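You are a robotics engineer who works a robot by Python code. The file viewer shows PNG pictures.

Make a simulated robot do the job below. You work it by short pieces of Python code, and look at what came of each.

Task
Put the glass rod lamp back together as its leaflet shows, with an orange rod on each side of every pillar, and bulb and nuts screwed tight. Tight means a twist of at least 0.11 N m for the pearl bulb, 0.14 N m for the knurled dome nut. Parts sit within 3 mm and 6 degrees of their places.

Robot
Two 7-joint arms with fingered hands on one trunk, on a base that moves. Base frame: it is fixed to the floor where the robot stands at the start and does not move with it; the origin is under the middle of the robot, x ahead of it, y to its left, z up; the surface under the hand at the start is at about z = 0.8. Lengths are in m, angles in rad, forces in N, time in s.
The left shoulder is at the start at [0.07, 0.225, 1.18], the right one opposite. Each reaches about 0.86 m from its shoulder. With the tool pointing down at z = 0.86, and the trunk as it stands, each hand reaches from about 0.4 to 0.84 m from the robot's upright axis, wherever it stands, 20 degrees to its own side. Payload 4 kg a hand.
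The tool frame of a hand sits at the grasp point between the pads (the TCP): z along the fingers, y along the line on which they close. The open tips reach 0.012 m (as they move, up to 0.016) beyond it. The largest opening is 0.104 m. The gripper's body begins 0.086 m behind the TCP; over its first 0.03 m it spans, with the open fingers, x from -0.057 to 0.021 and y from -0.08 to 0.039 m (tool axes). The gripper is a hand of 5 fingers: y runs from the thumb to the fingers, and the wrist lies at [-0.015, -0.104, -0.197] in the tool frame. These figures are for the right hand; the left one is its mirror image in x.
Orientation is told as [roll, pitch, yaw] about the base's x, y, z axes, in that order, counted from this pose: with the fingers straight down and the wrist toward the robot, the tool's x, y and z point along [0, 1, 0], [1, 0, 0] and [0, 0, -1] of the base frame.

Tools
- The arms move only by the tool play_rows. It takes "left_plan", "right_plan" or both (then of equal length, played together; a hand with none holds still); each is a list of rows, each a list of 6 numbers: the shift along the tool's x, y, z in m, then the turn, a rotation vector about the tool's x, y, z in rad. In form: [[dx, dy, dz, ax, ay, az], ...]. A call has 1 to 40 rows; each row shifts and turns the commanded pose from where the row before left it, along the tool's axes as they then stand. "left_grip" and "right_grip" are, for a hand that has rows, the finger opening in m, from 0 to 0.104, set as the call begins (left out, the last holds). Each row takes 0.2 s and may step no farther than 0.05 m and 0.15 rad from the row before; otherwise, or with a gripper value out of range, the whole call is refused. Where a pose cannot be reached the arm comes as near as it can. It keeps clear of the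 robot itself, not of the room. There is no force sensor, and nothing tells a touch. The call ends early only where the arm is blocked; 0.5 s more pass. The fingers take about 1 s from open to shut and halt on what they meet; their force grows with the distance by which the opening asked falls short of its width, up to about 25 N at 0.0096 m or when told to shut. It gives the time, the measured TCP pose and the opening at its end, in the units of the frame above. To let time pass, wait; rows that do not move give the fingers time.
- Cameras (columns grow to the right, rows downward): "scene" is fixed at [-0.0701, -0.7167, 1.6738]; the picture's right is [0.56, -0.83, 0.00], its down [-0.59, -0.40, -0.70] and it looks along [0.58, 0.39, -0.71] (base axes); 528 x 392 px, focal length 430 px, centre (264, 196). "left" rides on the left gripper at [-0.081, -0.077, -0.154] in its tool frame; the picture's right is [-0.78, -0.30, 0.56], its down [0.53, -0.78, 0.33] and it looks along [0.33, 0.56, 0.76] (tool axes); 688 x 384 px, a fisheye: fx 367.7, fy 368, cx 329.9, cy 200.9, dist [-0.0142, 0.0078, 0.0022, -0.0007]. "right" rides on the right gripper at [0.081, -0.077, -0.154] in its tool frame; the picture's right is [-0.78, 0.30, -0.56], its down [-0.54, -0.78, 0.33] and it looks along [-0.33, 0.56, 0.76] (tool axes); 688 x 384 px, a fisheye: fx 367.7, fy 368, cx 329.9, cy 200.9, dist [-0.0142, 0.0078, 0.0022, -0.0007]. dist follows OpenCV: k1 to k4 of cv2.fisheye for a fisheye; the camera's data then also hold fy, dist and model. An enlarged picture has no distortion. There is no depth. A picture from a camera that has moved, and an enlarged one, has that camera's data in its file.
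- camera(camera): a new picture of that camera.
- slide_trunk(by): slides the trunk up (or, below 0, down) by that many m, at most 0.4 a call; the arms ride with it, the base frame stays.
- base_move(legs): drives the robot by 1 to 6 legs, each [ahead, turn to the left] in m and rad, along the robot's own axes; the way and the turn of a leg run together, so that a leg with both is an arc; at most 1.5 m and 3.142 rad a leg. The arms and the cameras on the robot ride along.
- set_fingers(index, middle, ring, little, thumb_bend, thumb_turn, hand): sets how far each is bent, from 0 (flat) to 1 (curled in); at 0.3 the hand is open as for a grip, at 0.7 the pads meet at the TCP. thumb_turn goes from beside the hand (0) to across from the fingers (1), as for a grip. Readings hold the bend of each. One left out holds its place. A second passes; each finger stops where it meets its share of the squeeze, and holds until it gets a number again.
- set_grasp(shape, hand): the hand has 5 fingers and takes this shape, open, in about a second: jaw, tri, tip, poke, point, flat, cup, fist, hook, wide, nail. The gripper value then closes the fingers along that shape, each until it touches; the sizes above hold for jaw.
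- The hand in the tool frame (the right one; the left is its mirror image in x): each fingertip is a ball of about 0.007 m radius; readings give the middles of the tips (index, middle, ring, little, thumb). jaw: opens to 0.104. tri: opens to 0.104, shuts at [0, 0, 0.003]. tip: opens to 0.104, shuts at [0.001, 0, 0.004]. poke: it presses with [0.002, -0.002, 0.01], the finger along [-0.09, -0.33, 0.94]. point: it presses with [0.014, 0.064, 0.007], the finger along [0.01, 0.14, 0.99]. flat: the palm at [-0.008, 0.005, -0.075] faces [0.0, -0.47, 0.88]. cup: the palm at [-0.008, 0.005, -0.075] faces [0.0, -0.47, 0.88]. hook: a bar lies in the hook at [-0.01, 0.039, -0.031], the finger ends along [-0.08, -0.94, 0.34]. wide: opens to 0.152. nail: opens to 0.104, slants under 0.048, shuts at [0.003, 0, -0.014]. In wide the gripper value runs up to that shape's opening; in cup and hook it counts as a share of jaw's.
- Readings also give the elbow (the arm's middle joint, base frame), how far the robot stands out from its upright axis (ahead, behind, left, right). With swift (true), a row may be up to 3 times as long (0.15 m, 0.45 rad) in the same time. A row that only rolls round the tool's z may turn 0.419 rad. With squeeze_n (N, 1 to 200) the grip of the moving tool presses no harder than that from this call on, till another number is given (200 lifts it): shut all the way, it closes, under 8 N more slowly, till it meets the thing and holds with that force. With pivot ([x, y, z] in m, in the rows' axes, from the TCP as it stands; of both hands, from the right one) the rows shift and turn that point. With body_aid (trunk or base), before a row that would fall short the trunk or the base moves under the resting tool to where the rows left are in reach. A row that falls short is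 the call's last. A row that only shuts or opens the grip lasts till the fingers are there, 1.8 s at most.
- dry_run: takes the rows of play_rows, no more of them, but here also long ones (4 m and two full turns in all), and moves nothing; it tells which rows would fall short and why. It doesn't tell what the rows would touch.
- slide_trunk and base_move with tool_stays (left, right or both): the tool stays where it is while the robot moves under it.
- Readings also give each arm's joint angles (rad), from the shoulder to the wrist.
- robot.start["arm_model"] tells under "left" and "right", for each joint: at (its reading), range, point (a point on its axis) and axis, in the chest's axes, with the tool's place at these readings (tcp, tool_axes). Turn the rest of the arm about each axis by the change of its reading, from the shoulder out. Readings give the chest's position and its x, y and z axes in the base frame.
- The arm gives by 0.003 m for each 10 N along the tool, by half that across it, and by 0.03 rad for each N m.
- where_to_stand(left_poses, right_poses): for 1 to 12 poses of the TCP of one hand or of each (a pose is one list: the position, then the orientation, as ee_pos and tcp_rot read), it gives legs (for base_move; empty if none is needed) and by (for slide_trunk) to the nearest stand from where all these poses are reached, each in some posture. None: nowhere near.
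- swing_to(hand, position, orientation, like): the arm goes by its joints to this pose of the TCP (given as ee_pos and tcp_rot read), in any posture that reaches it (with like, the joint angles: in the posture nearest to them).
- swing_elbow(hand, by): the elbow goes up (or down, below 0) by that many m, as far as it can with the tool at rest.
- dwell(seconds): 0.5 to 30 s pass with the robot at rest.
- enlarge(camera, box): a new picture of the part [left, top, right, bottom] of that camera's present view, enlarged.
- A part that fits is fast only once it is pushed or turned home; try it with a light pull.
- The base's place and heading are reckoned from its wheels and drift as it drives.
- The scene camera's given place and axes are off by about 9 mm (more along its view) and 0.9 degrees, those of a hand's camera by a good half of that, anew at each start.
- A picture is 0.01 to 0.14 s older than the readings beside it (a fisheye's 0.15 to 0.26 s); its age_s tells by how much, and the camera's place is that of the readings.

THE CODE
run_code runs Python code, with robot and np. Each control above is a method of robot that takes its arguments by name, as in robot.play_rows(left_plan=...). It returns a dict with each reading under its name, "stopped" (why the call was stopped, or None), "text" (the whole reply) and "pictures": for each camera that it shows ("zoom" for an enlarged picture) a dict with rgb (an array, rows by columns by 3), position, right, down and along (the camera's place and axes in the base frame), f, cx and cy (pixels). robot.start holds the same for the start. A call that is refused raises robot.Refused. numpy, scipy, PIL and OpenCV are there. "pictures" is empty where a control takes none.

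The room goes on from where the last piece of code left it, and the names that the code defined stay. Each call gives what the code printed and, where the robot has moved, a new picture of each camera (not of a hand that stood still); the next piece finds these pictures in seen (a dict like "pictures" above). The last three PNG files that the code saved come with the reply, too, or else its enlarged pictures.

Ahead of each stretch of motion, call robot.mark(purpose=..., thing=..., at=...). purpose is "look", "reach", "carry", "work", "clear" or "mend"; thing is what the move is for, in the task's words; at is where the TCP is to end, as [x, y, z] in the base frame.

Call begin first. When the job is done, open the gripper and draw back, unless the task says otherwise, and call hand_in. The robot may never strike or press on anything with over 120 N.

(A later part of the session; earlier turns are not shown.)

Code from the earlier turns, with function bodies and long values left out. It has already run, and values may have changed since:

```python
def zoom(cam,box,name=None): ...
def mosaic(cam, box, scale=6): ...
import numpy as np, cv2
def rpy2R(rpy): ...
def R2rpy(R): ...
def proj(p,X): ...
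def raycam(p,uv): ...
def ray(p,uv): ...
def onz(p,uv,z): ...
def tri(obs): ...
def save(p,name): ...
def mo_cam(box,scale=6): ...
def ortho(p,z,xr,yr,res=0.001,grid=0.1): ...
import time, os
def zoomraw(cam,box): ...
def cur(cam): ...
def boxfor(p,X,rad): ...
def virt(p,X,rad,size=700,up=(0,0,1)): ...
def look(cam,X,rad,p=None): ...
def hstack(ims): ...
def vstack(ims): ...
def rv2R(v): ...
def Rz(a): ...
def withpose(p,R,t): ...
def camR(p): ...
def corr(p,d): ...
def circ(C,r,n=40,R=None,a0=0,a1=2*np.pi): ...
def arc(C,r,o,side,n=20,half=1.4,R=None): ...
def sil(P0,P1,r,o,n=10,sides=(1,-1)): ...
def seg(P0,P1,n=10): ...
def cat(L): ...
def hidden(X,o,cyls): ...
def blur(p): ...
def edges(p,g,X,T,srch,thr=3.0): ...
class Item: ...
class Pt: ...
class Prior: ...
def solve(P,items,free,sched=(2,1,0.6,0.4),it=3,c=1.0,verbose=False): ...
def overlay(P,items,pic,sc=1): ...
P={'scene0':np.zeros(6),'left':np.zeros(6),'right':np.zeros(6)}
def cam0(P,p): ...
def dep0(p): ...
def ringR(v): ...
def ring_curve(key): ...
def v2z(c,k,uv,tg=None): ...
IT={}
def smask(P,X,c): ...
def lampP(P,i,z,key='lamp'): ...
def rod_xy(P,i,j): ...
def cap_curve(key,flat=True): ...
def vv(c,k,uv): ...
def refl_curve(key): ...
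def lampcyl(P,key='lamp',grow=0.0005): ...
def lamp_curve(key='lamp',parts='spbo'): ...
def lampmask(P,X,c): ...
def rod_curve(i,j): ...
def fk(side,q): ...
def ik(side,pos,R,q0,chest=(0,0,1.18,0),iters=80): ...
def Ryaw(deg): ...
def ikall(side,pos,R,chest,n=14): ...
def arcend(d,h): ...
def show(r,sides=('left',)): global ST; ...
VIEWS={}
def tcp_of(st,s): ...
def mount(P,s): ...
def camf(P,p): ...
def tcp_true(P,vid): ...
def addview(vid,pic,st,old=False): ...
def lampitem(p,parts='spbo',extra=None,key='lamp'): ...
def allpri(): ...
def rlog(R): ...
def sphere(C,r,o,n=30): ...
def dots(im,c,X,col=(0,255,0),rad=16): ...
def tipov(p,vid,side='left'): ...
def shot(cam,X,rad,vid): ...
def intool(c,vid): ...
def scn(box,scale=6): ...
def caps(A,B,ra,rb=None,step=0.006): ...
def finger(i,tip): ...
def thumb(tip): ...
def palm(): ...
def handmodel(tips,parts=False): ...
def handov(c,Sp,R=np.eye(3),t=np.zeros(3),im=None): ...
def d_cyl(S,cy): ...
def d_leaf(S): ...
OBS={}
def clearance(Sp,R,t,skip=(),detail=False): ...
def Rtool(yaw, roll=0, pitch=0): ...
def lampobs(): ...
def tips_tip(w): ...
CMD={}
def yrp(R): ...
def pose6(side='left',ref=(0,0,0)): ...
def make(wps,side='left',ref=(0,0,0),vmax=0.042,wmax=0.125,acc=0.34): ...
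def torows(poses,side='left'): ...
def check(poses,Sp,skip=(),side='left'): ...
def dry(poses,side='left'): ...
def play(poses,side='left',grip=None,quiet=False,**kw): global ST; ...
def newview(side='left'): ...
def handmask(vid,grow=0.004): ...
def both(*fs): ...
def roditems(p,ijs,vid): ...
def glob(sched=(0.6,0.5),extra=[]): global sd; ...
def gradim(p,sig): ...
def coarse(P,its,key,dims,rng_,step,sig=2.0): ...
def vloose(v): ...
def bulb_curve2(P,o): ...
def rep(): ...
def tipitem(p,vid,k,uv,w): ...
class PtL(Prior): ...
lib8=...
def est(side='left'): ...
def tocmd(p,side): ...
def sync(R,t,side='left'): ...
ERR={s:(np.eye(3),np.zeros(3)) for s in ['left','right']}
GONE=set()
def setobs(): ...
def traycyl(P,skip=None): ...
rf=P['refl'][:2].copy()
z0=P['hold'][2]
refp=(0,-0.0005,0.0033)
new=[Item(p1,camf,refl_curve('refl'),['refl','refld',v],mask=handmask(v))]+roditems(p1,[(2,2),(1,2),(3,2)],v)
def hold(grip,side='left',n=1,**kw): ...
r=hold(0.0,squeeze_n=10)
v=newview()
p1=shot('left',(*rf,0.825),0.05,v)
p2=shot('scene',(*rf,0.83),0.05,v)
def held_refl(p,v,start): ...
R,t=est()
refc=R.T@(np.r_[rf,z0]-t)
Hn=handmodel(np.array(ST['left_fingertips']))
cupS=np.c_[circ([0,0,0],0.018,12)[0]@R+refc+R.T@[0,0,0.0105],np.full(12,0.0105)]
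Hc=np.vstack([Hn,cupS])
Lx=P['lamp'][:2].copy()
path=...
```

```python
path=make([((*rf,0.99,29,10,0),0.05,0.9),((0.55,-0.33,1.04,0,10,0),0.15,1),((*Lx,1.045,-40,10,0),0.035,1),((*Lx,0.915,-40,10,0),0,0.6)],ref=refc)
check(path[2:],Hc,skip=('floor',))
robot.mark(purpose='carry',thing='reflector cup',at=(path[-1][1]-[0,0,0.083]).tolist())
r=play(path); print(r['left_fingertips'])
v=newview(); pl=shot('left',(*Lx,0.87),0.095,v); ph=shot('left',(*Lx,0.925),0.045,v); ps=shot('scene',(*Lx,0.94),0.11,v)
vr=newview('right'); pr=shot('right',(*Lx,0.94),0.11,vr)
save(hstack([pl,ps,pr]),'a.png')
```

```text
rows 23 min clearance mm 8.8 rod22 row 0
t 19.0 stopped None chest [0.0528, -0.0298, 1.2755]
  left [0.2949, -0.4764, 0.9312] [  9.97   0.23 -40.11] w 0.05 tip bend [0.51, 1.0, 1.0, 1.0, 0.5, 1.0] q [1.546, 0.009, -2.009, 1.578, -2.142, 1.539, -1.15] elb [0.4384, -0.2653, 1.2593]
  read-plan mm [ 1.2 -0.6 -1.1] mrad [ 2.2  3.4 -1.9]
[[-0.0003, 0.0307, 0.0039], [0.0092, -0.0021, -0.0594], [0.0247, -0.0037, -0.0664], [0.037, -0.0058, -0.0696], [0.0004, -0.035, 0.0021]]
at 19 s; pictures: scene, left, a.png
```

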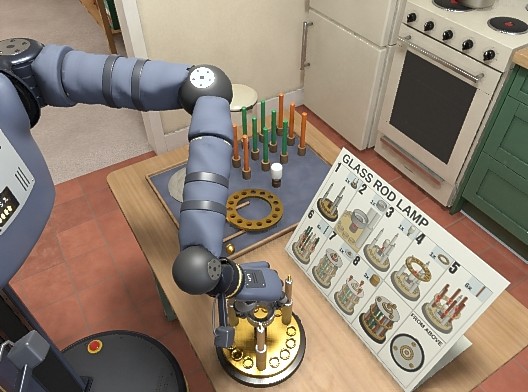

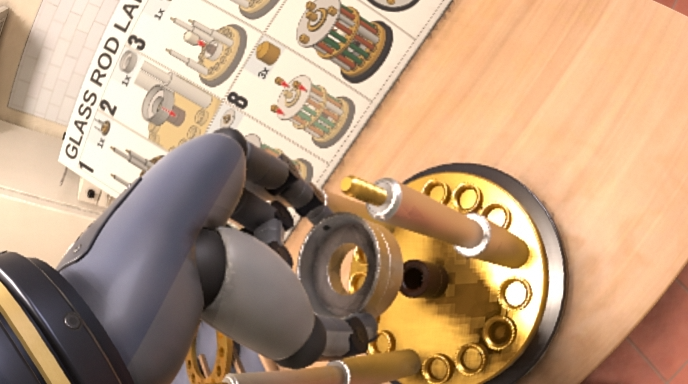

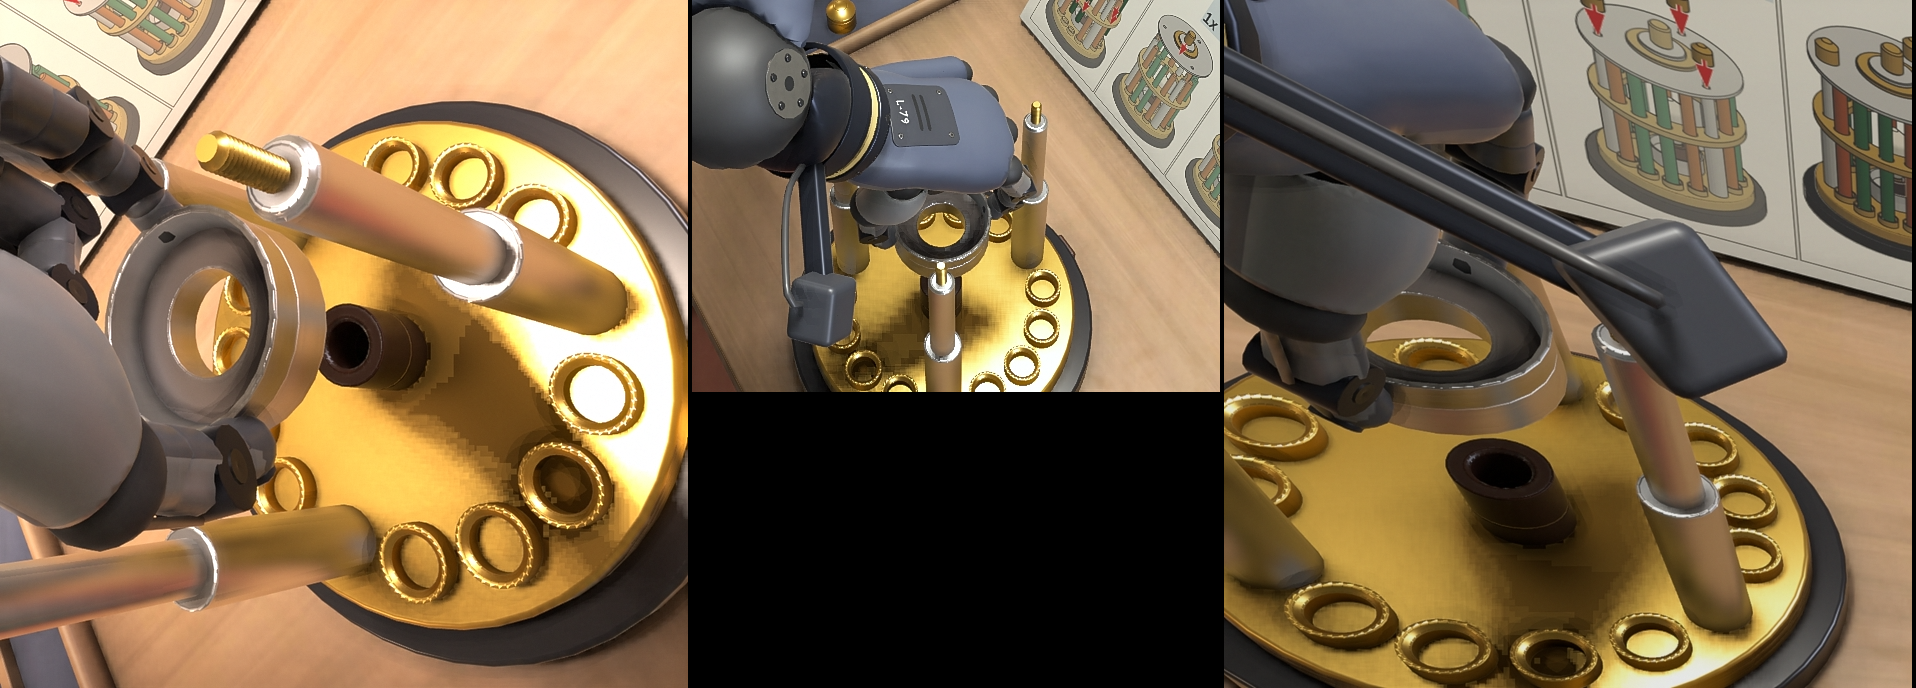

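```python
def fitlamp(p,v,mask=None,parts='spbo',rng_=0.004):
    it=lampitem(p,parts,extra=mask)
    b=coarse(P,[it],v,[0,1],rng_,0.0004)
    m=solve(P,[it]+vloose(v),[v],sched=(1.2,0.7,0.4))[1]
    return it,m,int(it.ok.sum())
cupmask=lambda P,X,c:~hidden(X,c['position'],[(*Lx,0.031,0.912,0.94)])
il,m,n=fitlamp(pl,v,both(handmask(v),cupmask)); print(m,n)
ir,m,n=fitlamp(pr,vr,both(handmask(v),cupmask)); print(m,n)
IT[v]=[il,ir]
glob((0.5,)); rep(); Lx=P['lamp'][:2].copy()
def refl_curve2(key):
    def f(P,o):
        v=P[key]; C=v[:3]; R=rv2R([v[3],v[4],0]); z=R[:,2]; Ro,ri,dfl,h=P['refld2']
        return cat([sil(C+z*0.002,C+z*0.010,Ro,o,5),arc(C,Ro,o,'near',30,1.4,R),arc(C+z*dfl,ri,o,'far',30,2.0,R),arc(C,ri,o,'far',14,0.9,R),arc(C+z*h,Ro+0.0007,o,'far',24,1.4,R)])
    return f
P['refld2']=np.array([P['refld'][0],P['refld'][1],0.0115,0.022])
R,t=tcp_true(P,v); P['hrefl']=np.r_[t+R@refc,0,0]
ps2=shot('scene',(*Lx,0.925),0.05,v); pr2=shot('right',(*Lx,0.925),0.05,vr)
its=[Item(p,camf,refl_curve2('hrefl'),['hrefl','refld2'],mask=both(handmask(v,0.001),lampmask)) for p in (ph,ps2,pr2)]
print(coarse(P,its,'hrefl',[0,1,2],0.003,0.0005))
print(solve(P,its,['hrefl'],sched=(1.2,0.8,0.5))); print(solve(P,its,['hrefl','refld2'],sched=(0.5,0.4)))
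print(P['hrefl'],P['refld2'],'offset mm',(P['hrefl'][:2]-Lx)*1000,'in tool',R.T@(P['hrefl'][:3]-t))
save(hstack([overlay(P,its,p) for p in (ph,ps2,pr2)]),'a.png')
save(hstack([overlay(P,[il],pl),handov(camf(P,ps),handmodel(np.array(ST['left_fingertips'])),R,t),overlay(P,[ir],pr)]),'b.png')
```

```text
0.26457427599952776 293
0.2655400159561536 185
med px 0.1693023109254327
scene [ 0.0102 -0.0038  0.0164  0.005   0.0042  0.0101] [0.0009 0.0005 0.0011 0.0003 0.001  0.001 ]
leftM [-0.0788 -0.0782 -0.154   0.002  -0.0129  0.0069] [0.0004 0.0005 0.0006 0.001  0.0008 0.0011]
rightM [ 0.0825 -0.0725 -0.1519  0.003  -0.0003 -0.0034] [0.0006 0.0008 0.0007 0.0011 0.0009 0.0013]
odo [ 0.0024 -0.0031 -0.0014] [0.0007 0.0007 0.0009]
lamp [ 0.2923 -0.4755 -0.432 ] [0.0005 0.0004 0.0014]
lz [0.8377 0.91   0.9801 0.9977 0.8608 0.8309 0.8153] [0.0007 0.0007 0.0006 0.0006 0.0007 0.0007 0.0007]
refl [ 0.7788 -0.2622  0.8281] [0.0005 0.0006 0.0006]
hold [0.0126 0.8363 0.8067] [0.     0.0006 0.0007]
rodd [0.0068 0.9556] [0.     0.0006]
ring [ 0.5901 -0.2526  0.8212 -0.0016  0.0836  2.3013] [0.0004 0.0004 0.0006 0.0006 0.0006 0.0014]
ringd [0.0796 0.0487 0.0078 0.0638 0.0079] [0.0001 0.0001 0.     0.0001 0.0001]
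cap [ 0.5869 -0.0555  0.8108  1.1458] [0.0004 0.0005 0.0007 0.0015]
bulb [ 0.7116 -0.2477  0.7116 -0.2477] [0.0004 0.0005 0.0004 0.0005]
left0 [array([ 0.5, -0.5,  1. ,  0.7,  0.4, -0. ]), array([ 0.2,  0.1, -0.2, -0.8, -1.5,  0.8])]
left1 [array([-0.6,  0.2,  0.4,  0.3,  0.8,  0.5]), array([-1. , -1. , -0.8,  1.3, -1.1,  0.1])]
right0 [array([-0.7,  0.5,  1.6,  0.1, -0.2, -0.2]), array([ 0. , -0.2, -0. , -0.3, -0.3, -0.3])]
right1 [array([-0.2, -0.7, -1.1,  0.1,  0. ,  0.1]), array([-0.3, -0.2, -0.2,  1.1,  0.3, -0.4])]
left2 [array([ 0. , -0.6, -2.2,  0. , -0.6,  0.3]), array([ 0.6,  0.7,  0.9, -0.6,  0.7, -0.4])]
left3 [array([ 0.1, -0.1,  0.2,  0.7,  0.1, -0.4]), array([-0.1,  0.1, -0.2, -0.5, -0.2,  0.3])]
left4 [array([ 0.2, -0.1,  0.4,  0.2,  0.1, -0.4]), array([-0.2,  0. , -0.3, -0.1, -0.2,  0.3])]
left5 [array([ 1.3,  1.7,  0.5, -0.6, -0.2, -0.3]), array([-0.7, -0. ,  0.5,  0. ,  0. , -0.8])]
right6 [array([ 0.3, -0.3, -0.7, -0. ,  0.2,  0.2]), array([ 0.4,  0.3,  0.2, -0.6, -0.4,  0.7])]
(array([ 0.001,  0.   , -0.001]), np.float64(1.8961964817290036))
({'hrefl': array([0.0001, 0.    , 0.0001, 0.0037, 0.0024])}, np.float64(0.5256754319094938))
({'hrefl': array([0.0001, 0.    , 0.0001, 0.0035, 0.0032]), 'refld2': array([0.    , 0.    , 0.0001, 0.0001])}, np.float64(0.38221942272653975))
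[ 0.2939 -0.4754  0.9138  0.018  -0.0278] [0.0279 0.0138 0.0116 0.0208] offset mm [1.5707 0.1403] in tool [-0.0027 -0.0011  0.0174]
at 19 s; pictures: a.png, b.png
```

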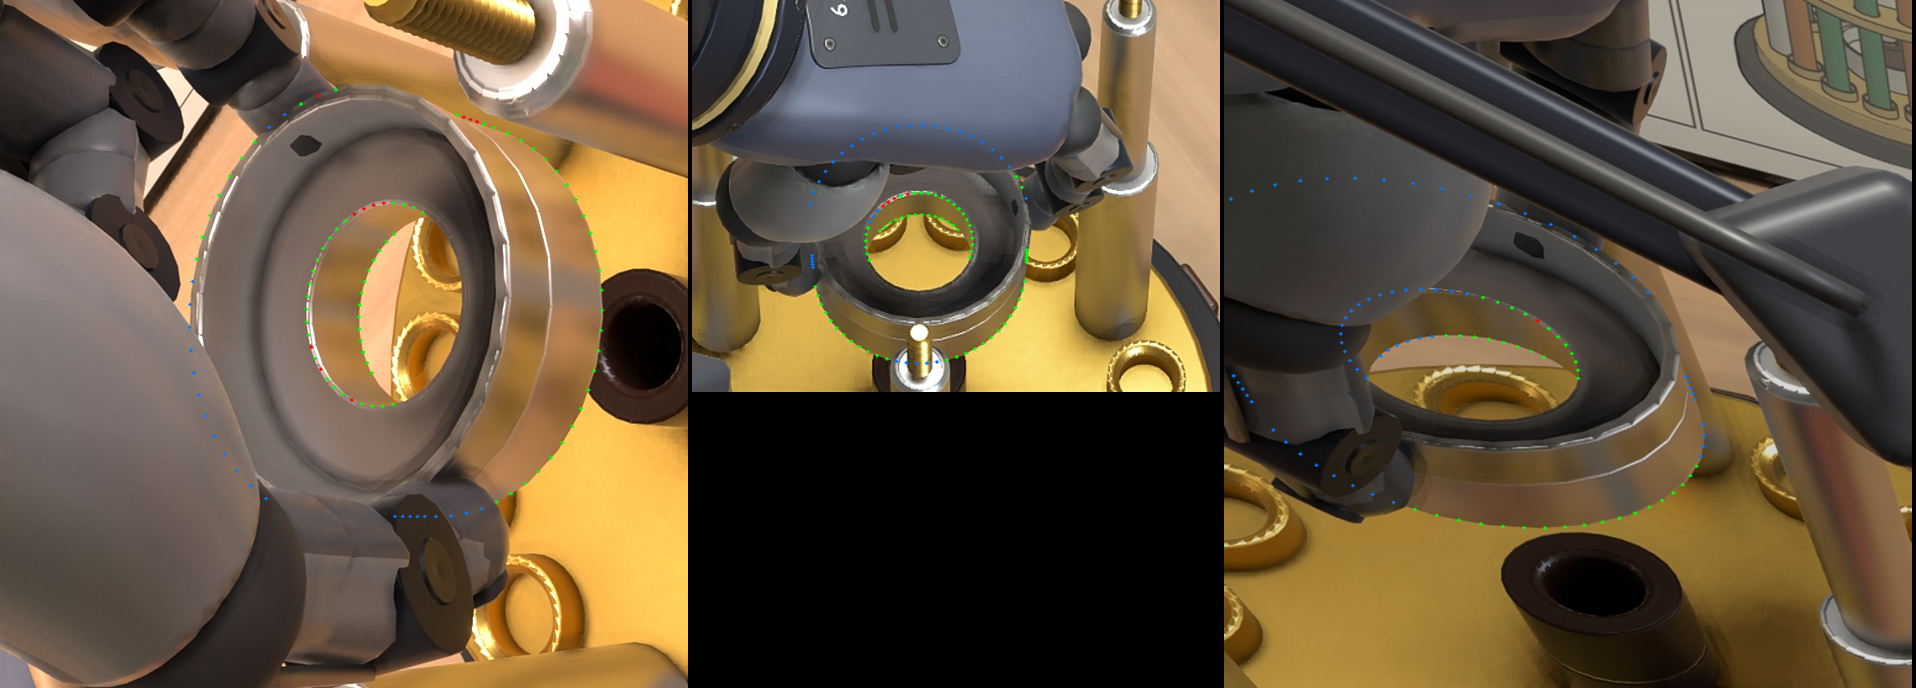

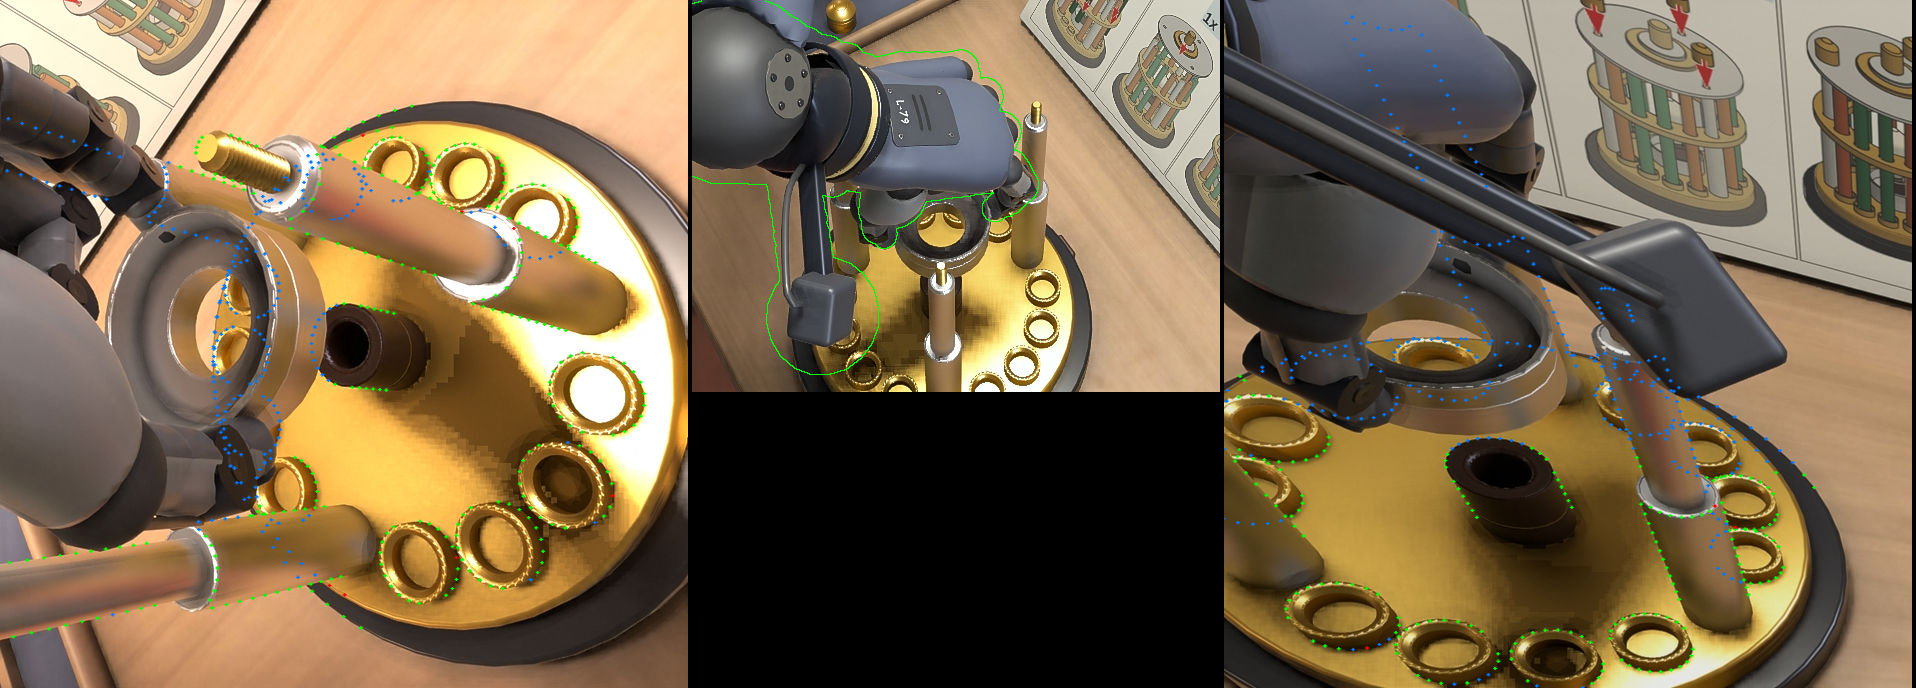

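```python
setobs(); sync(*tcp_true(P,v)); R,t=est(); refc=R.T@(P['hrefl'][:3]-t)
Hn=handmodel(np.array(ST['left_fingertips'])); o=pose6()[3:]
path=make([((*Lx,0.895,*o),0.005,0.4),((*Lx,0.8645,*o),0,0.3)],ref=refc)
check(path,Hn); print(clearance(Hn,path[-1][0],path[-1][1]-[0,0,0.034],detail=True))
r=play(path)
def meas_refl():
    global v,vr
    v=newview(); vr=newview('right'); R,t=est(); g=t+R@refc
    pl=shot('left',(*Lx,0.87),0.095,v); ph=shot('left',g+[0,0,0.01],0.045,v); ps2=shot('scene',g+[0,0,0.01],0.05,v); pr=shot('right',(*Lx,0.9),0.11,vr); pr2=shot('right',g+[0,0,0.01],0.05,vr)
    cm=lambda P,X,c:~hidden(X,c['position'],[(*Lx,0.031,g[2]-0.003,g[2]+0.025)])
    il,m,n=fitlamp(pl,v,both(handmask(v),cm)); ir,m2_,n2=fitlamp(pr,vr,both(handmask(v),cm)); print('lamp fits',m,n,m2_,n2); IT[v]=[il,ir]
    R,t=tcp_true(P,v); P['hrefl'][:3]=t+R@refc
    its=[Item(p,camf,refl_curve2('hrefl'),['hrefl'],mask=both(handmask(v,0.001),lampmask)) for p in (ph,ps2,pr2)]
    print(solve(P,its,['hrefl'],sched=(1.2,0.8,0.5))[1],P['hrefl'],'offset mm',(P['hrefl'][:2]-Lx)*1000,'in tool',R.T@(P['hrefl'][:3]-t),'tcp-plan',(t-est()[1])*1000)
    save(hstack([overlay(P,its,p) for p in (ph,ps2,pr2)]),'a.png')
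meas_refl()
```

```text
rows 4 min clearance mm 12.2 pil0 row 2
[('plate', np.float64(6.2), [-0.0, 31.0, 4.0]), ('pil5', np.float64(8.2), [37.0, -35.0, -114.0]), ('socket', np.float64(12.1), [-0.0, 31.0, 4.0]), ('pil0', np.float64(12.2), [-2.0, 38.0, -13.0])]
t 20.3 stopped None chest [0.0529, -0.0299, 1.2755]
  left [0.2928, -0.4774, 0.8823] [  9.97   0.34 -40.11] w 0.05 tip bend [0.51, 1.0, 1.0, 1.0, 0.5, 1.0] q [1.457, -0.028, -2.072, 1.492, -2.204, 1.478, -1.124] elb [0.4237, -0.2711, 1.2296]
  read-plan mm [-0.2 -0.8  0.2] mrad [1.3 1.5 1. ]
lamp fits 0.2932817580002959 237 0.3211990484846514 132
0.6111594001148366 [ 0.2933 -0.4747  0.8645  0.0221 -0.041 ] offset mm [0.9855 0.7577] in tool [-0.0023 -0.0007  0.0185] tcp-plan [0.2555 0.5636 1.0443]
at 20 s; pictures: scene, left, a.png
```

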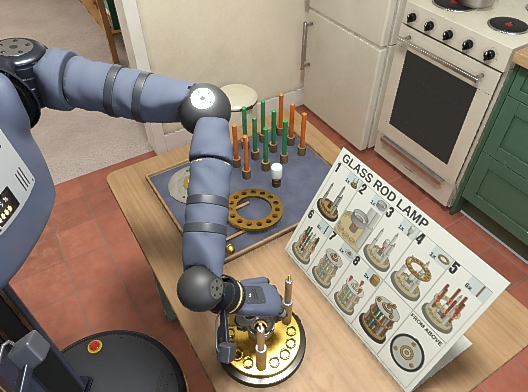

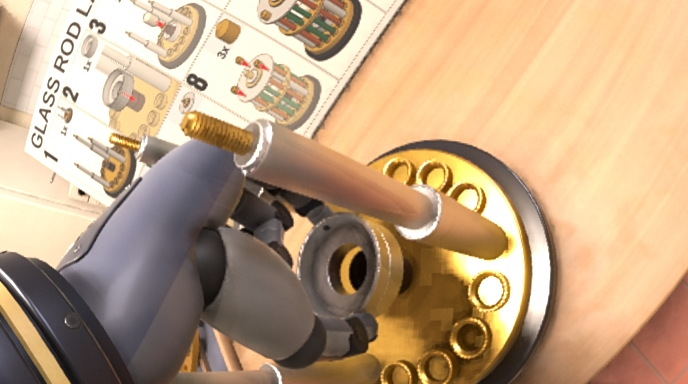

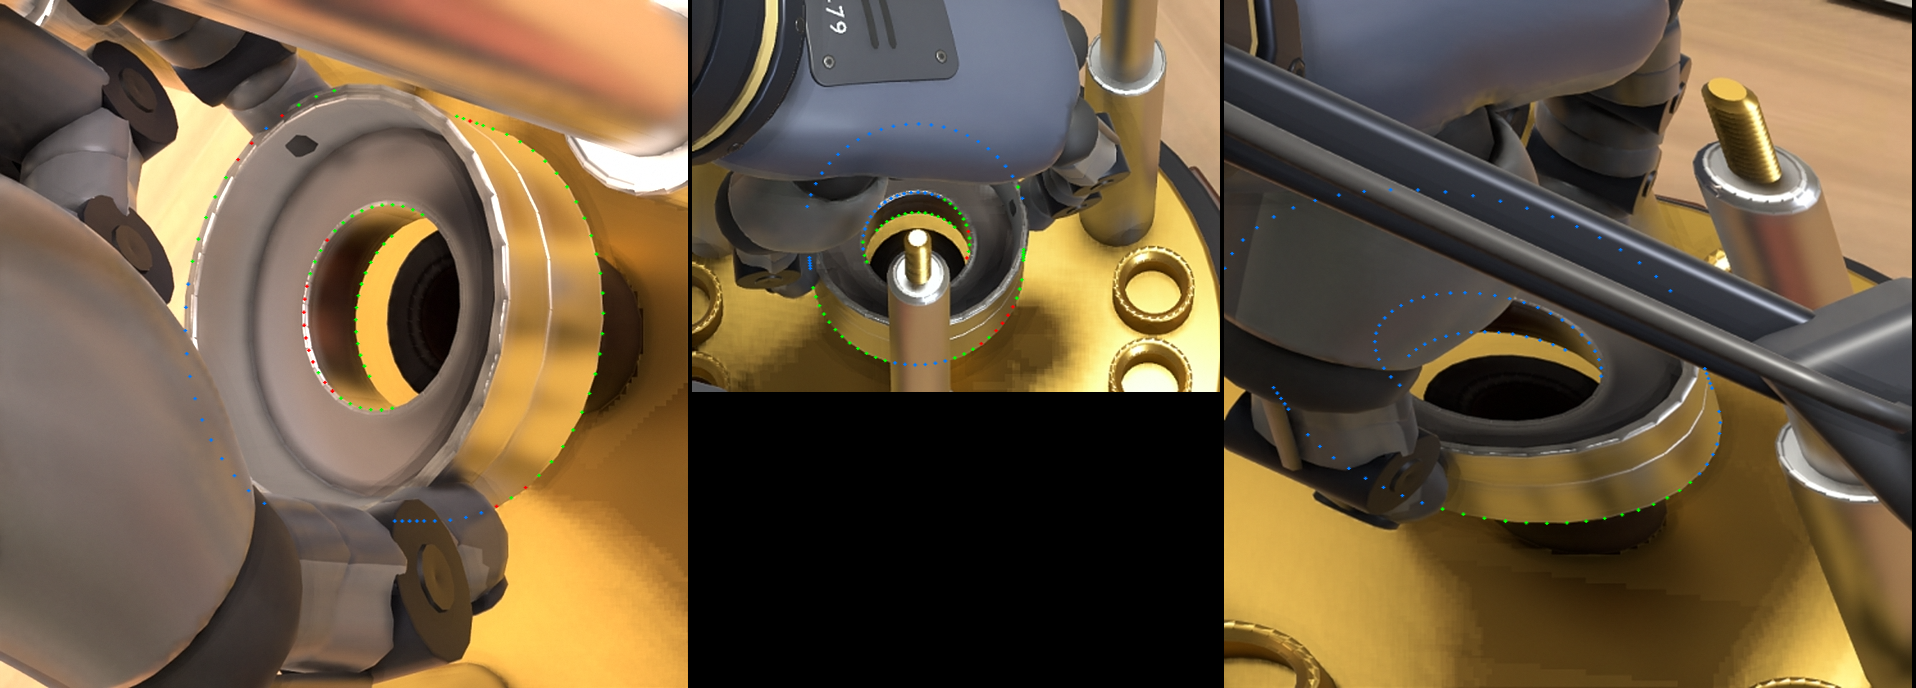

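```python
sync(*tcp_true(P,v)); R,t=est(); refc=R.T@(P['hrefl'][:3]-t); o=pose6()[3:]
path=make([((*Lx,0.8635,*o),0.0005,0.1),((*Lx,0.852,*o),0,0.1)],ref=refc)
print(len(path))
r=play(path); meas_refl()
```

```text
4
t 21.3 stopped None chest [0.053, -0.0297, 1.2759]
  left [0.2917, -0.4769, 0.8686] [  9.97   0.34 -40.11] w 0.05 tip bend [0.51, 1.0, 1.0, 1.0, 0.5, 1.0] q [1.388, -0.014, -2.026, 1.466, -2.274, 1.508, -1.155] elb [0.4241, -0.2658, 1.2084]
  read-plan mm [-0.6 -0.1 -2.1] mrad [-0.4  2.2  1.2]
lamp fits 0.42692580398975816 237 0.25513955933306476 144
0.5322000116020708 [ 0.2926 -0.475   0.8536  0.0095 -0.0084] offset mm [0.2978 0.5386] in tool [-0.0026 -0.0008  0.0188] tcp-plan [0.5226 0.661  1.9262]
at 21 s; pictures: scene, left, a.png
```

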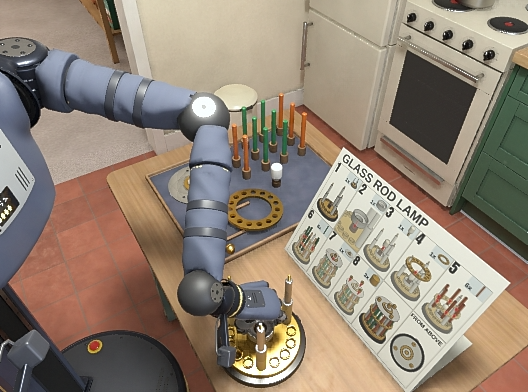

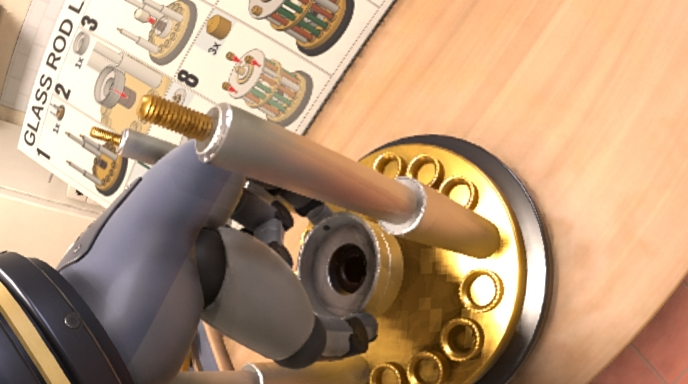

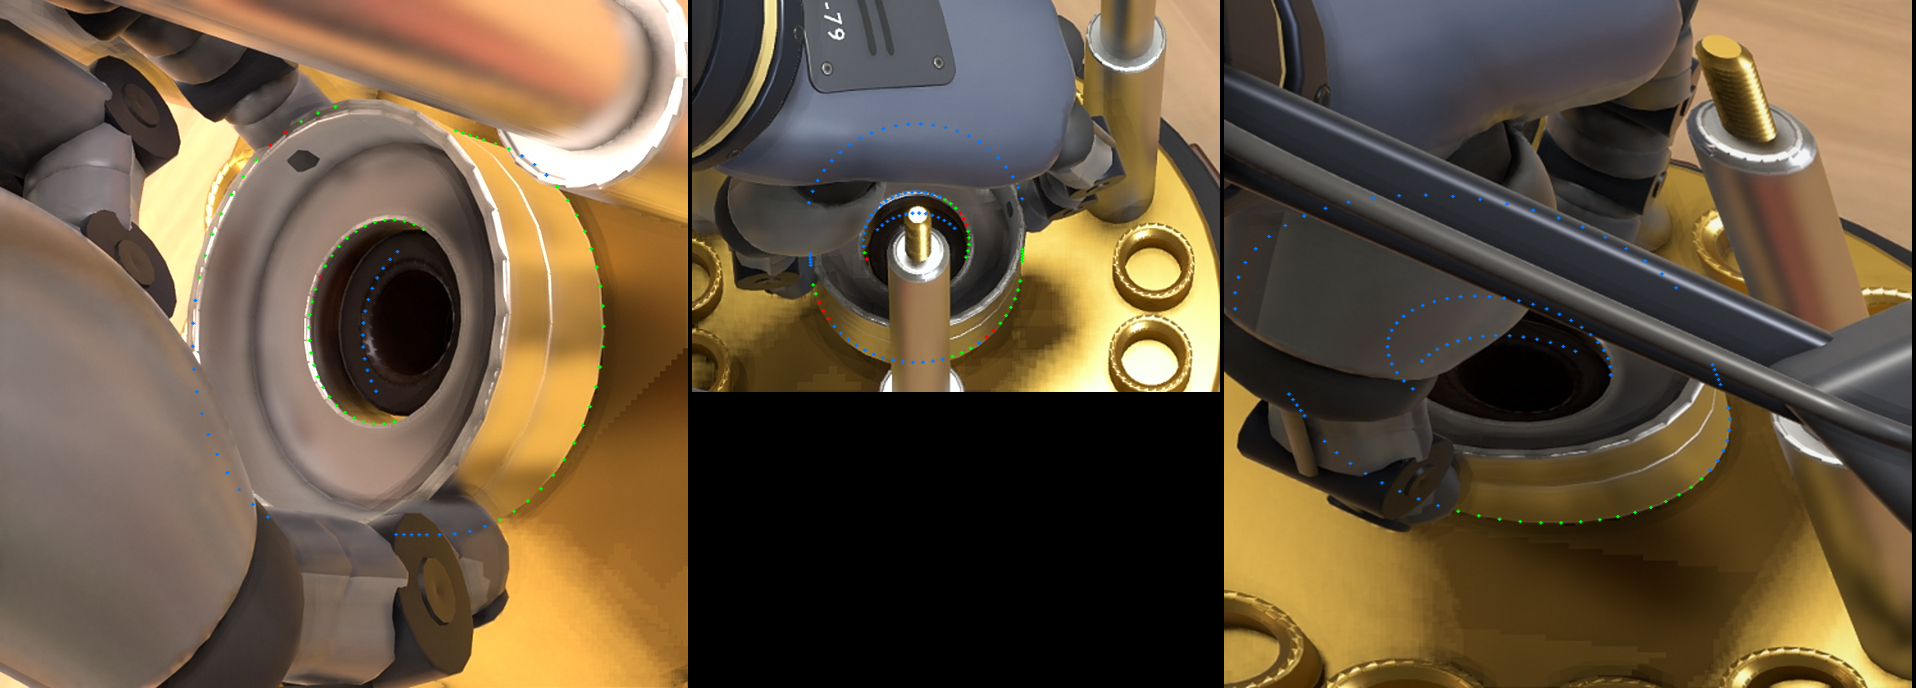

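```python
il,ir=IT[v]
print([p.res(P).round(1) for p in VIEWS[v]['pri']])
v5=[k for k in VIEWS if k.startswith('left')][-2]; print(v5,[p.res(P).round(1) for p in VIEWS[v5]['pri']])
save(hstack([overlay(P,[il],il.pic,1.4),overlay(P,IT[v5],IT[v5][0].pic,1.4)]),'a.png')
r2=robot.camera(camera='left'); print(r2.keys(), r2.get('left_ee_pos'))
```

```text
[array([ 0.4, -0.5,  4.3, -0.1, -2.5,  0.4]), array([ 2.2,  1.6,  8. , -0.4, -4.1, -0.7])]
left7 [array([ 0.8,  2.9,  0.2,  0.2, -2.1,  0.2]), array([ 0.9,  2.8,  1.7,  0.3, -1.8, -1. ])]
dict_keys(['stopped', 'text', 'taken', 'pictures']) None
at 21 s; pictures: a.png
```

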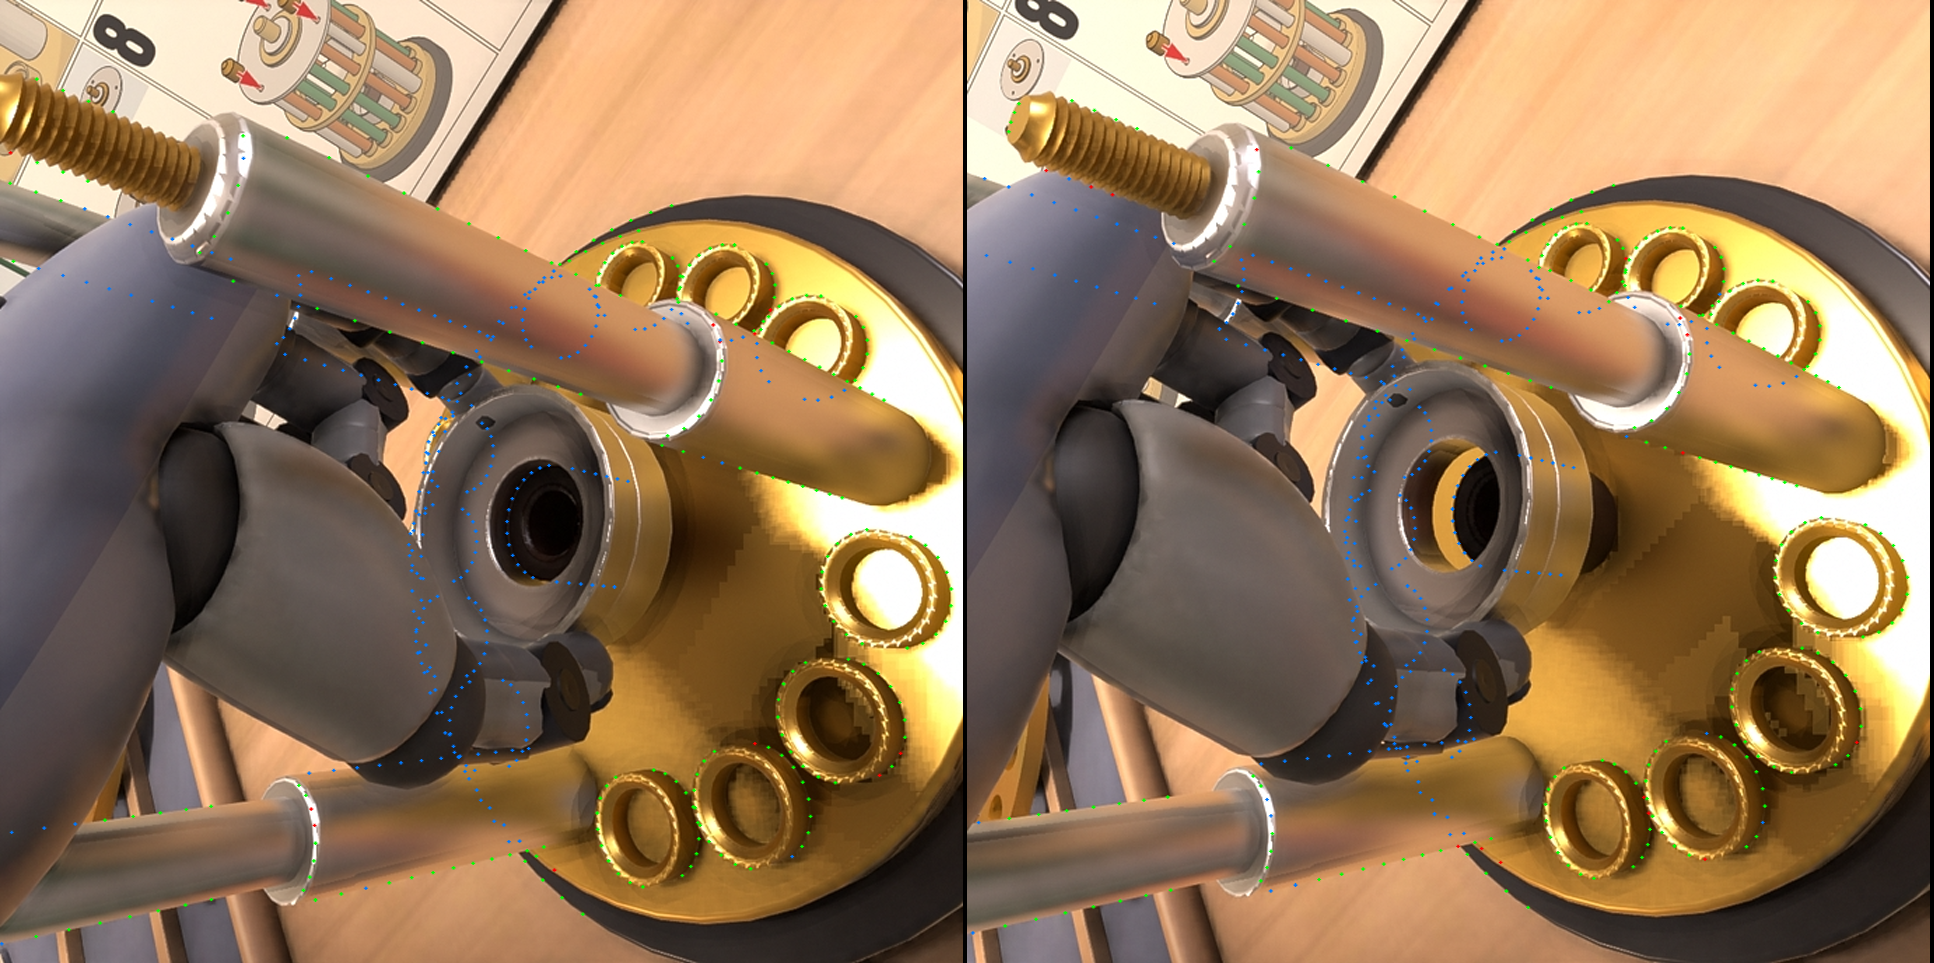

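```python
def fkst(st,s='left'):
    x,Rr,_,_=fk(s,st[s+'_joint angles']); Rc=np.array(st['chest axes']).T; u,_,vt=np.linalg.svd(Rc); Rc=u@vt
    return Rc@Rr,Rc@x+st['chest position']
def cmpviews(last=100):
  for k,V in list(VIEWS.items())[-last:]:
    if V['side']=='left' and not V['old']:
        R,t=tcp_true(P,k); R1,t1=tcp_of(V['st'],'left'); R2,t2=fkst(V['st']); c=corr(V['pic'],P['left']); Rm,tm=mount(P,'left'); R3=camR(c)@Rm.T; t3=c['position']-R3@tm
        print(k,'read',((t1-t)*1e3).round(1),(rlog(R1@R.T)*1e3).round(1),'fk',((t2-t)*1e3).round(1),(rlog(R2@R.T)*1e3).round(1),'cam',((t3-t)*1e3).round(1),(rlog(R3@R.T)*1e3).round(1))
cmpviews(); print(r2['text'],r2['taken'])
```

```text
left1 read [0.5 0.5 0.4] [-1.5  1.3 -0.1] fk [-0.9 -0.3  0.5] [-1.   1.1  0.2] cam [ 0.5 -0.3 -0.1] [-0.4 -1.2 -0.8]
left2 read [-0.3 -0.4 -0.5] [ 0.7 -0.9  0.5] fk [-0.4  0.8  0.4] [-0.3  0.  -0.6] cam [-0.1  0.3  1.3] [-0.   0.9 -0.4]
left3 read [ 0.1 -0.1  0.1] [ 0.6  0.2 -0.3] fk [-0.6 -1.8  0.6] [-2.7  0.9  1.4] cam [-0.1 -0.1 -0.3] [-1.1 -0.2  0.6]
left4 read [ 0.1 -0.   0.2] [ 0.1  0.2 -0.4] fk [-0.1 -0.6  0.1] [ 1.2 -0.6  0.7] cam [-0.2  0.  -0.3] [-0.3 -0.2  0.7]
left5 read [ 0.3  0.  -0.3] [-0. -0.  1.] fk [ 0.2 -0.1 -2. ] [ 1.7  0.2 -0.3] cam [-0.9 -0.8 -0.3] [0.9 0.3 0.4]
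left7 read [-0.4 -1.4 -0.9] [-0.4  2.2  1.2] fk [-0.6 -0.8 -2.9] [-0.2  1.7 -0.5] cam [-0.9 -1.8 -0.6] [-0.3  3.2 -0.3]
left9 read [-1.1 -0.8 -4. ] [0.5 4.9 0.8] fk [-0.4 -0.7 -3.6] [ 0.8  2.5 -0.5] cam [-0.8  0.2 -3. ] [ 0.2  3.7 -0.6]
taken
at 21 s; pictures: none, as the robot has not moved
```

```python
old=il.pic; print(old['age_s'],VIEWS[v]['pic']['age_s'],VIEWS[v]['pic']['position'])
pn=cur('left'); print(pn['age_s'],pn['position'], np.abs(pn['rgb'].astype(int)-VIEWS[v]['raw']).mean())
print(seen['left']['age_s'],np.abs(seen['left']['rgb'].astype(int)-VIEWS[v]['raw']).mean())
pl2=shot('left',(*Lx,0.87),0.095,v); print(pl2['f'],old['f'],pl2['cx'],old['cx'],np.abs(pl2['rgb'].astype(int)-old['rgb']).mean())
time.sleep(1.0)
pl3=shot('left',(*Lx,0.87),0.095,v); print(pl3['age_s'],np.abs(pl3['rgb'].astype(int)-old['rgb']).mean())
save(hstack([(np.abs(pl3['rgb'].astype(int)-old['rgb'])*4).clip(0,255).astype(np.uint8),(np.abs(pn['rgb'].astype(int)-VIEWS[v]['raw'])*4).clip(0,255).astype(np.uint8)]),'a.png')
```

```text
0.186 0.186 [ 0.1645 -0.5082  1.006 ]
0.186 [ 0.1645 -0.5082  1.006 ] 9.827587512112403
0.186 1.458424176356589
619.7 619.7 351.5 351.5 12.64177779092302
0.186 5.577977116008653
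at 21 s; pictures: a.png
```

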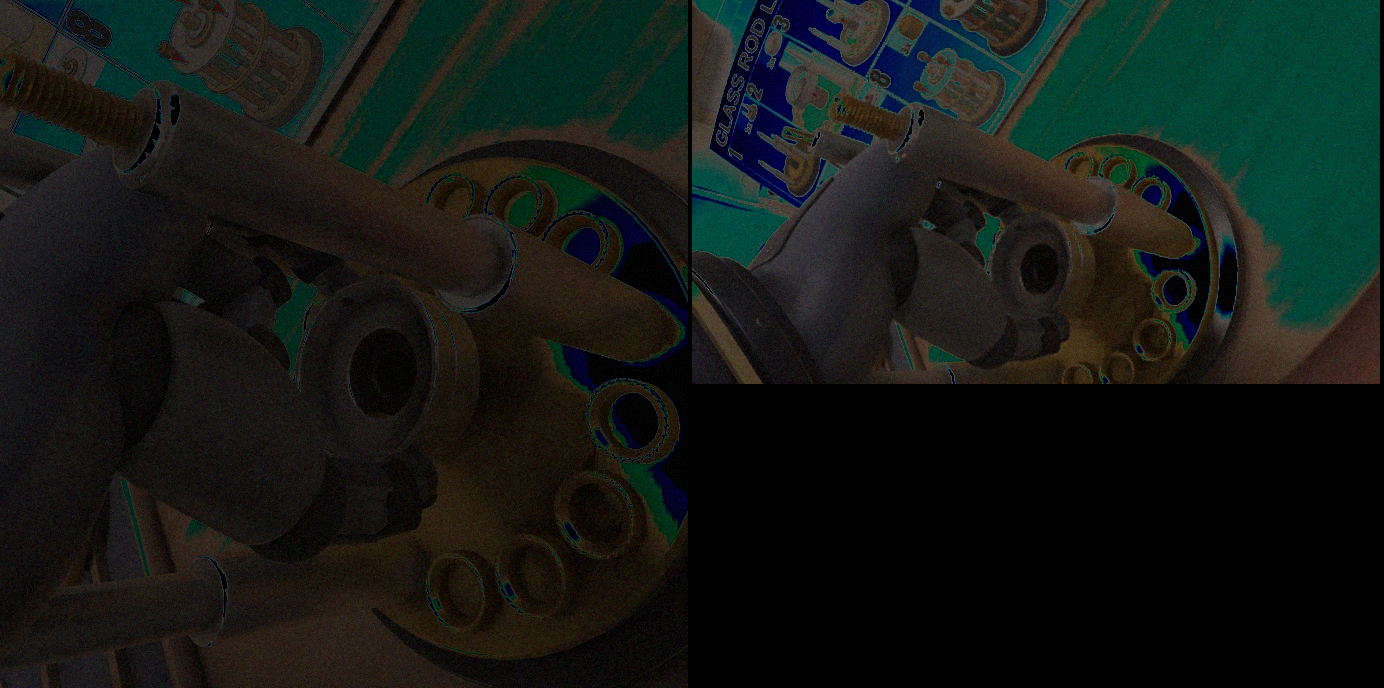

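```python
r=robot.dwell(seconds=0.5); show(r)
meas_refl(); cmpviews(4)
```

```text
t 21.8 stopped None chest [0.053, -0.0297, 1.2759]
  left [0.2917, -0.477, 0.8688] [  9.97   0.23 -40.11] w 0.05 tip bend [0.51, 1.0, 1.0, 1.0, 0.5, 1.0] q [1.388, -0.014, -2.026, 1.466, -2.274, 1.508, -1.154] elb [0.4241, -0.2658, 1.2084]
lamp fits 0.31028412201546857 224 0.26684380271294855 144
0.32210616302946277 [ 0.2917 -0.4752  0.8512  0.0038 -0.0019] offset mm [-0.5964  0.3129] in tool [-0.0027 -0.0008  0.0188] tcp-plan [-0.3217  0.5095 -0.4655]
left9 read [-1.1 -0.8 -4. ] [0.5 4.9 0.8] fk [-0.4 -0.7 -3.6] [ 0.8  2.5 -0.5] cam [-0.8  0.2 -3. ] [ 0.2  3.7 -0.6]
left11 read [-0.2 -0.8 -1.4] [-0.5  0.8  1.6] fk [ 0.5 -0.6 -1.3] [0.4 0.2 1. ] cam [ 0.   0.3 -0.4] [-0.1  1.   0.1]
at 22 s; pictures: scene, a.png
```

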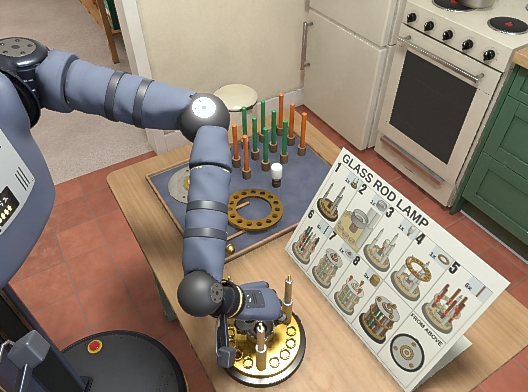

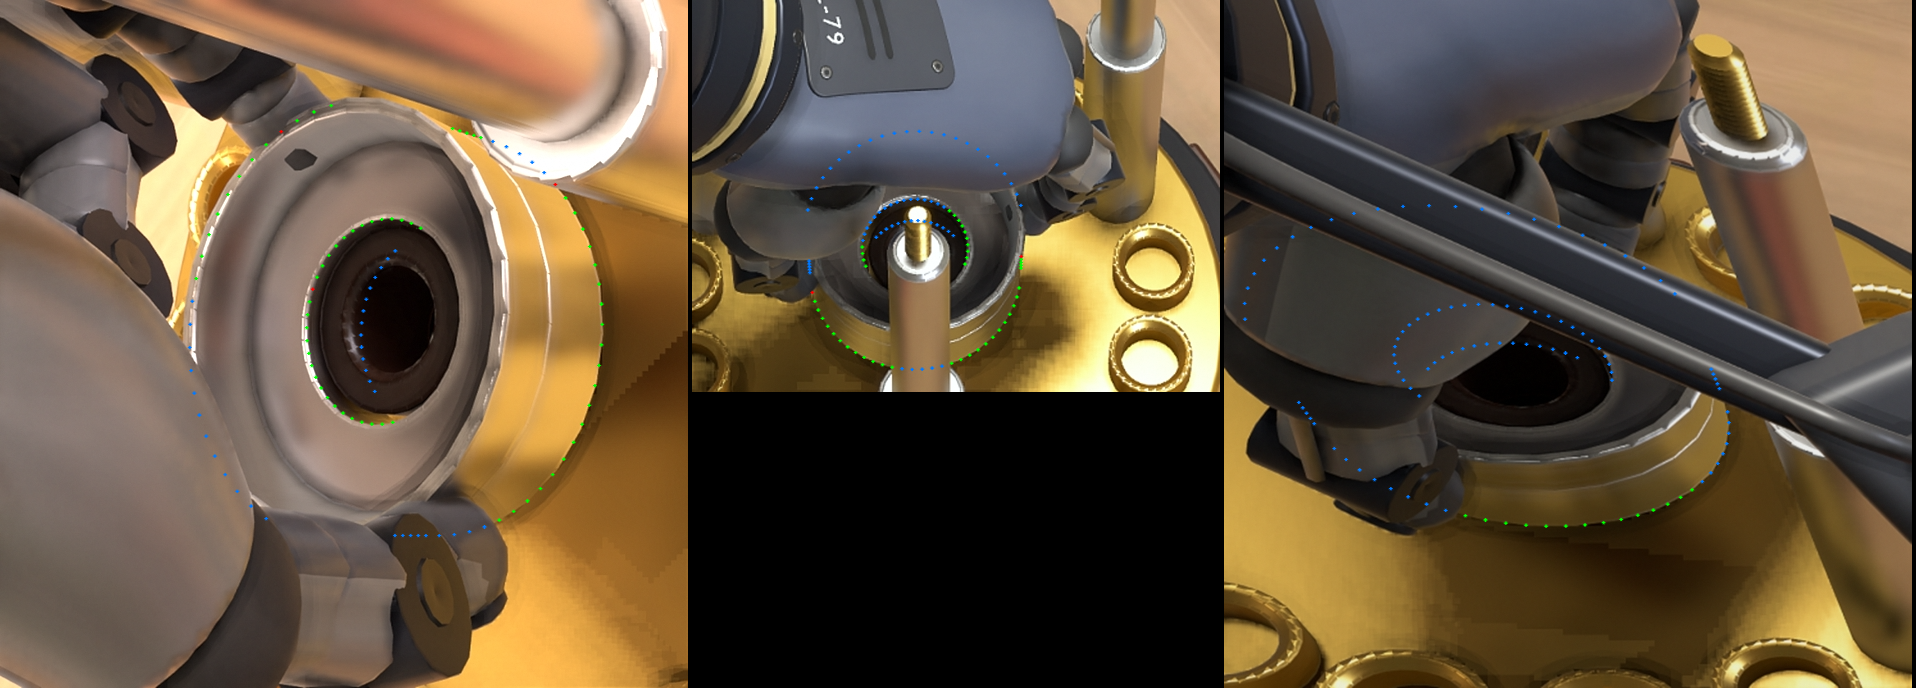

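```python
for k in ['left2','left3','left5','left7','left9']:
    for p_ in VIEWS[k]['pri']: p_.res=(lambda f:(lambda P:f(P)/3))(p_.res)
_play0=play
def play(poses,side='left',grip=None,quiet=False,settle=2,**kw): return _play0(list(poses)+[poses[-1]]*settle,side,grip,quiet,**kw)
sync(*tcp_true(P,v)); R,t=est(); refc=R.T@(P['hrefl'][:3]-t); o=pose6()[3:]
path=make([((*Lx,P['lz'][5]+0.0003,*o),0,0.15)],ref=refc)
r=play(path); meas_refl(); cmpviews(2)
```

```text
t 23.1 stopped None chest [0.0529, -0.0299, 1.2759]
  left [0.2925, -0.479, 0.8493] [  9.97   0.34 -40.11] w 0.05 tip bend [0.51, 1.0, 1.0, 1.0, 0.5, 1.0] q [1.351, -0.028, -2.049, 1.417, -2.299, 1.475, -1.152] elb [0.4196, -0.2651, 1.1967]
  read-plan mm [-0.  -2.4 -0.8] mrad [0.7 2.4 1.6]
lamp fits 0.32104994346518945 229 0.23201914052352024 158
0.4801797384269671 [ 0.2925 -0.4762  0.8307  0.0142  0.0265] offset mm [ 0.2446 -0.7279] in tool [-0.003  -0.0012  0.0188] tcp-plan [ 0.7853 -0.7986 -0.4536]
left13 read [-0.8 -1.6 -0.4] [-0.1  1.6  0.9] fk [-0.  -1.1 -0.9] [-1.6 -0.4 -0.4] cam [-1.   0.7 -1.3] [-0.9  0.8 -2.1]
at 23 s; pictures: scene, left, a.png
```

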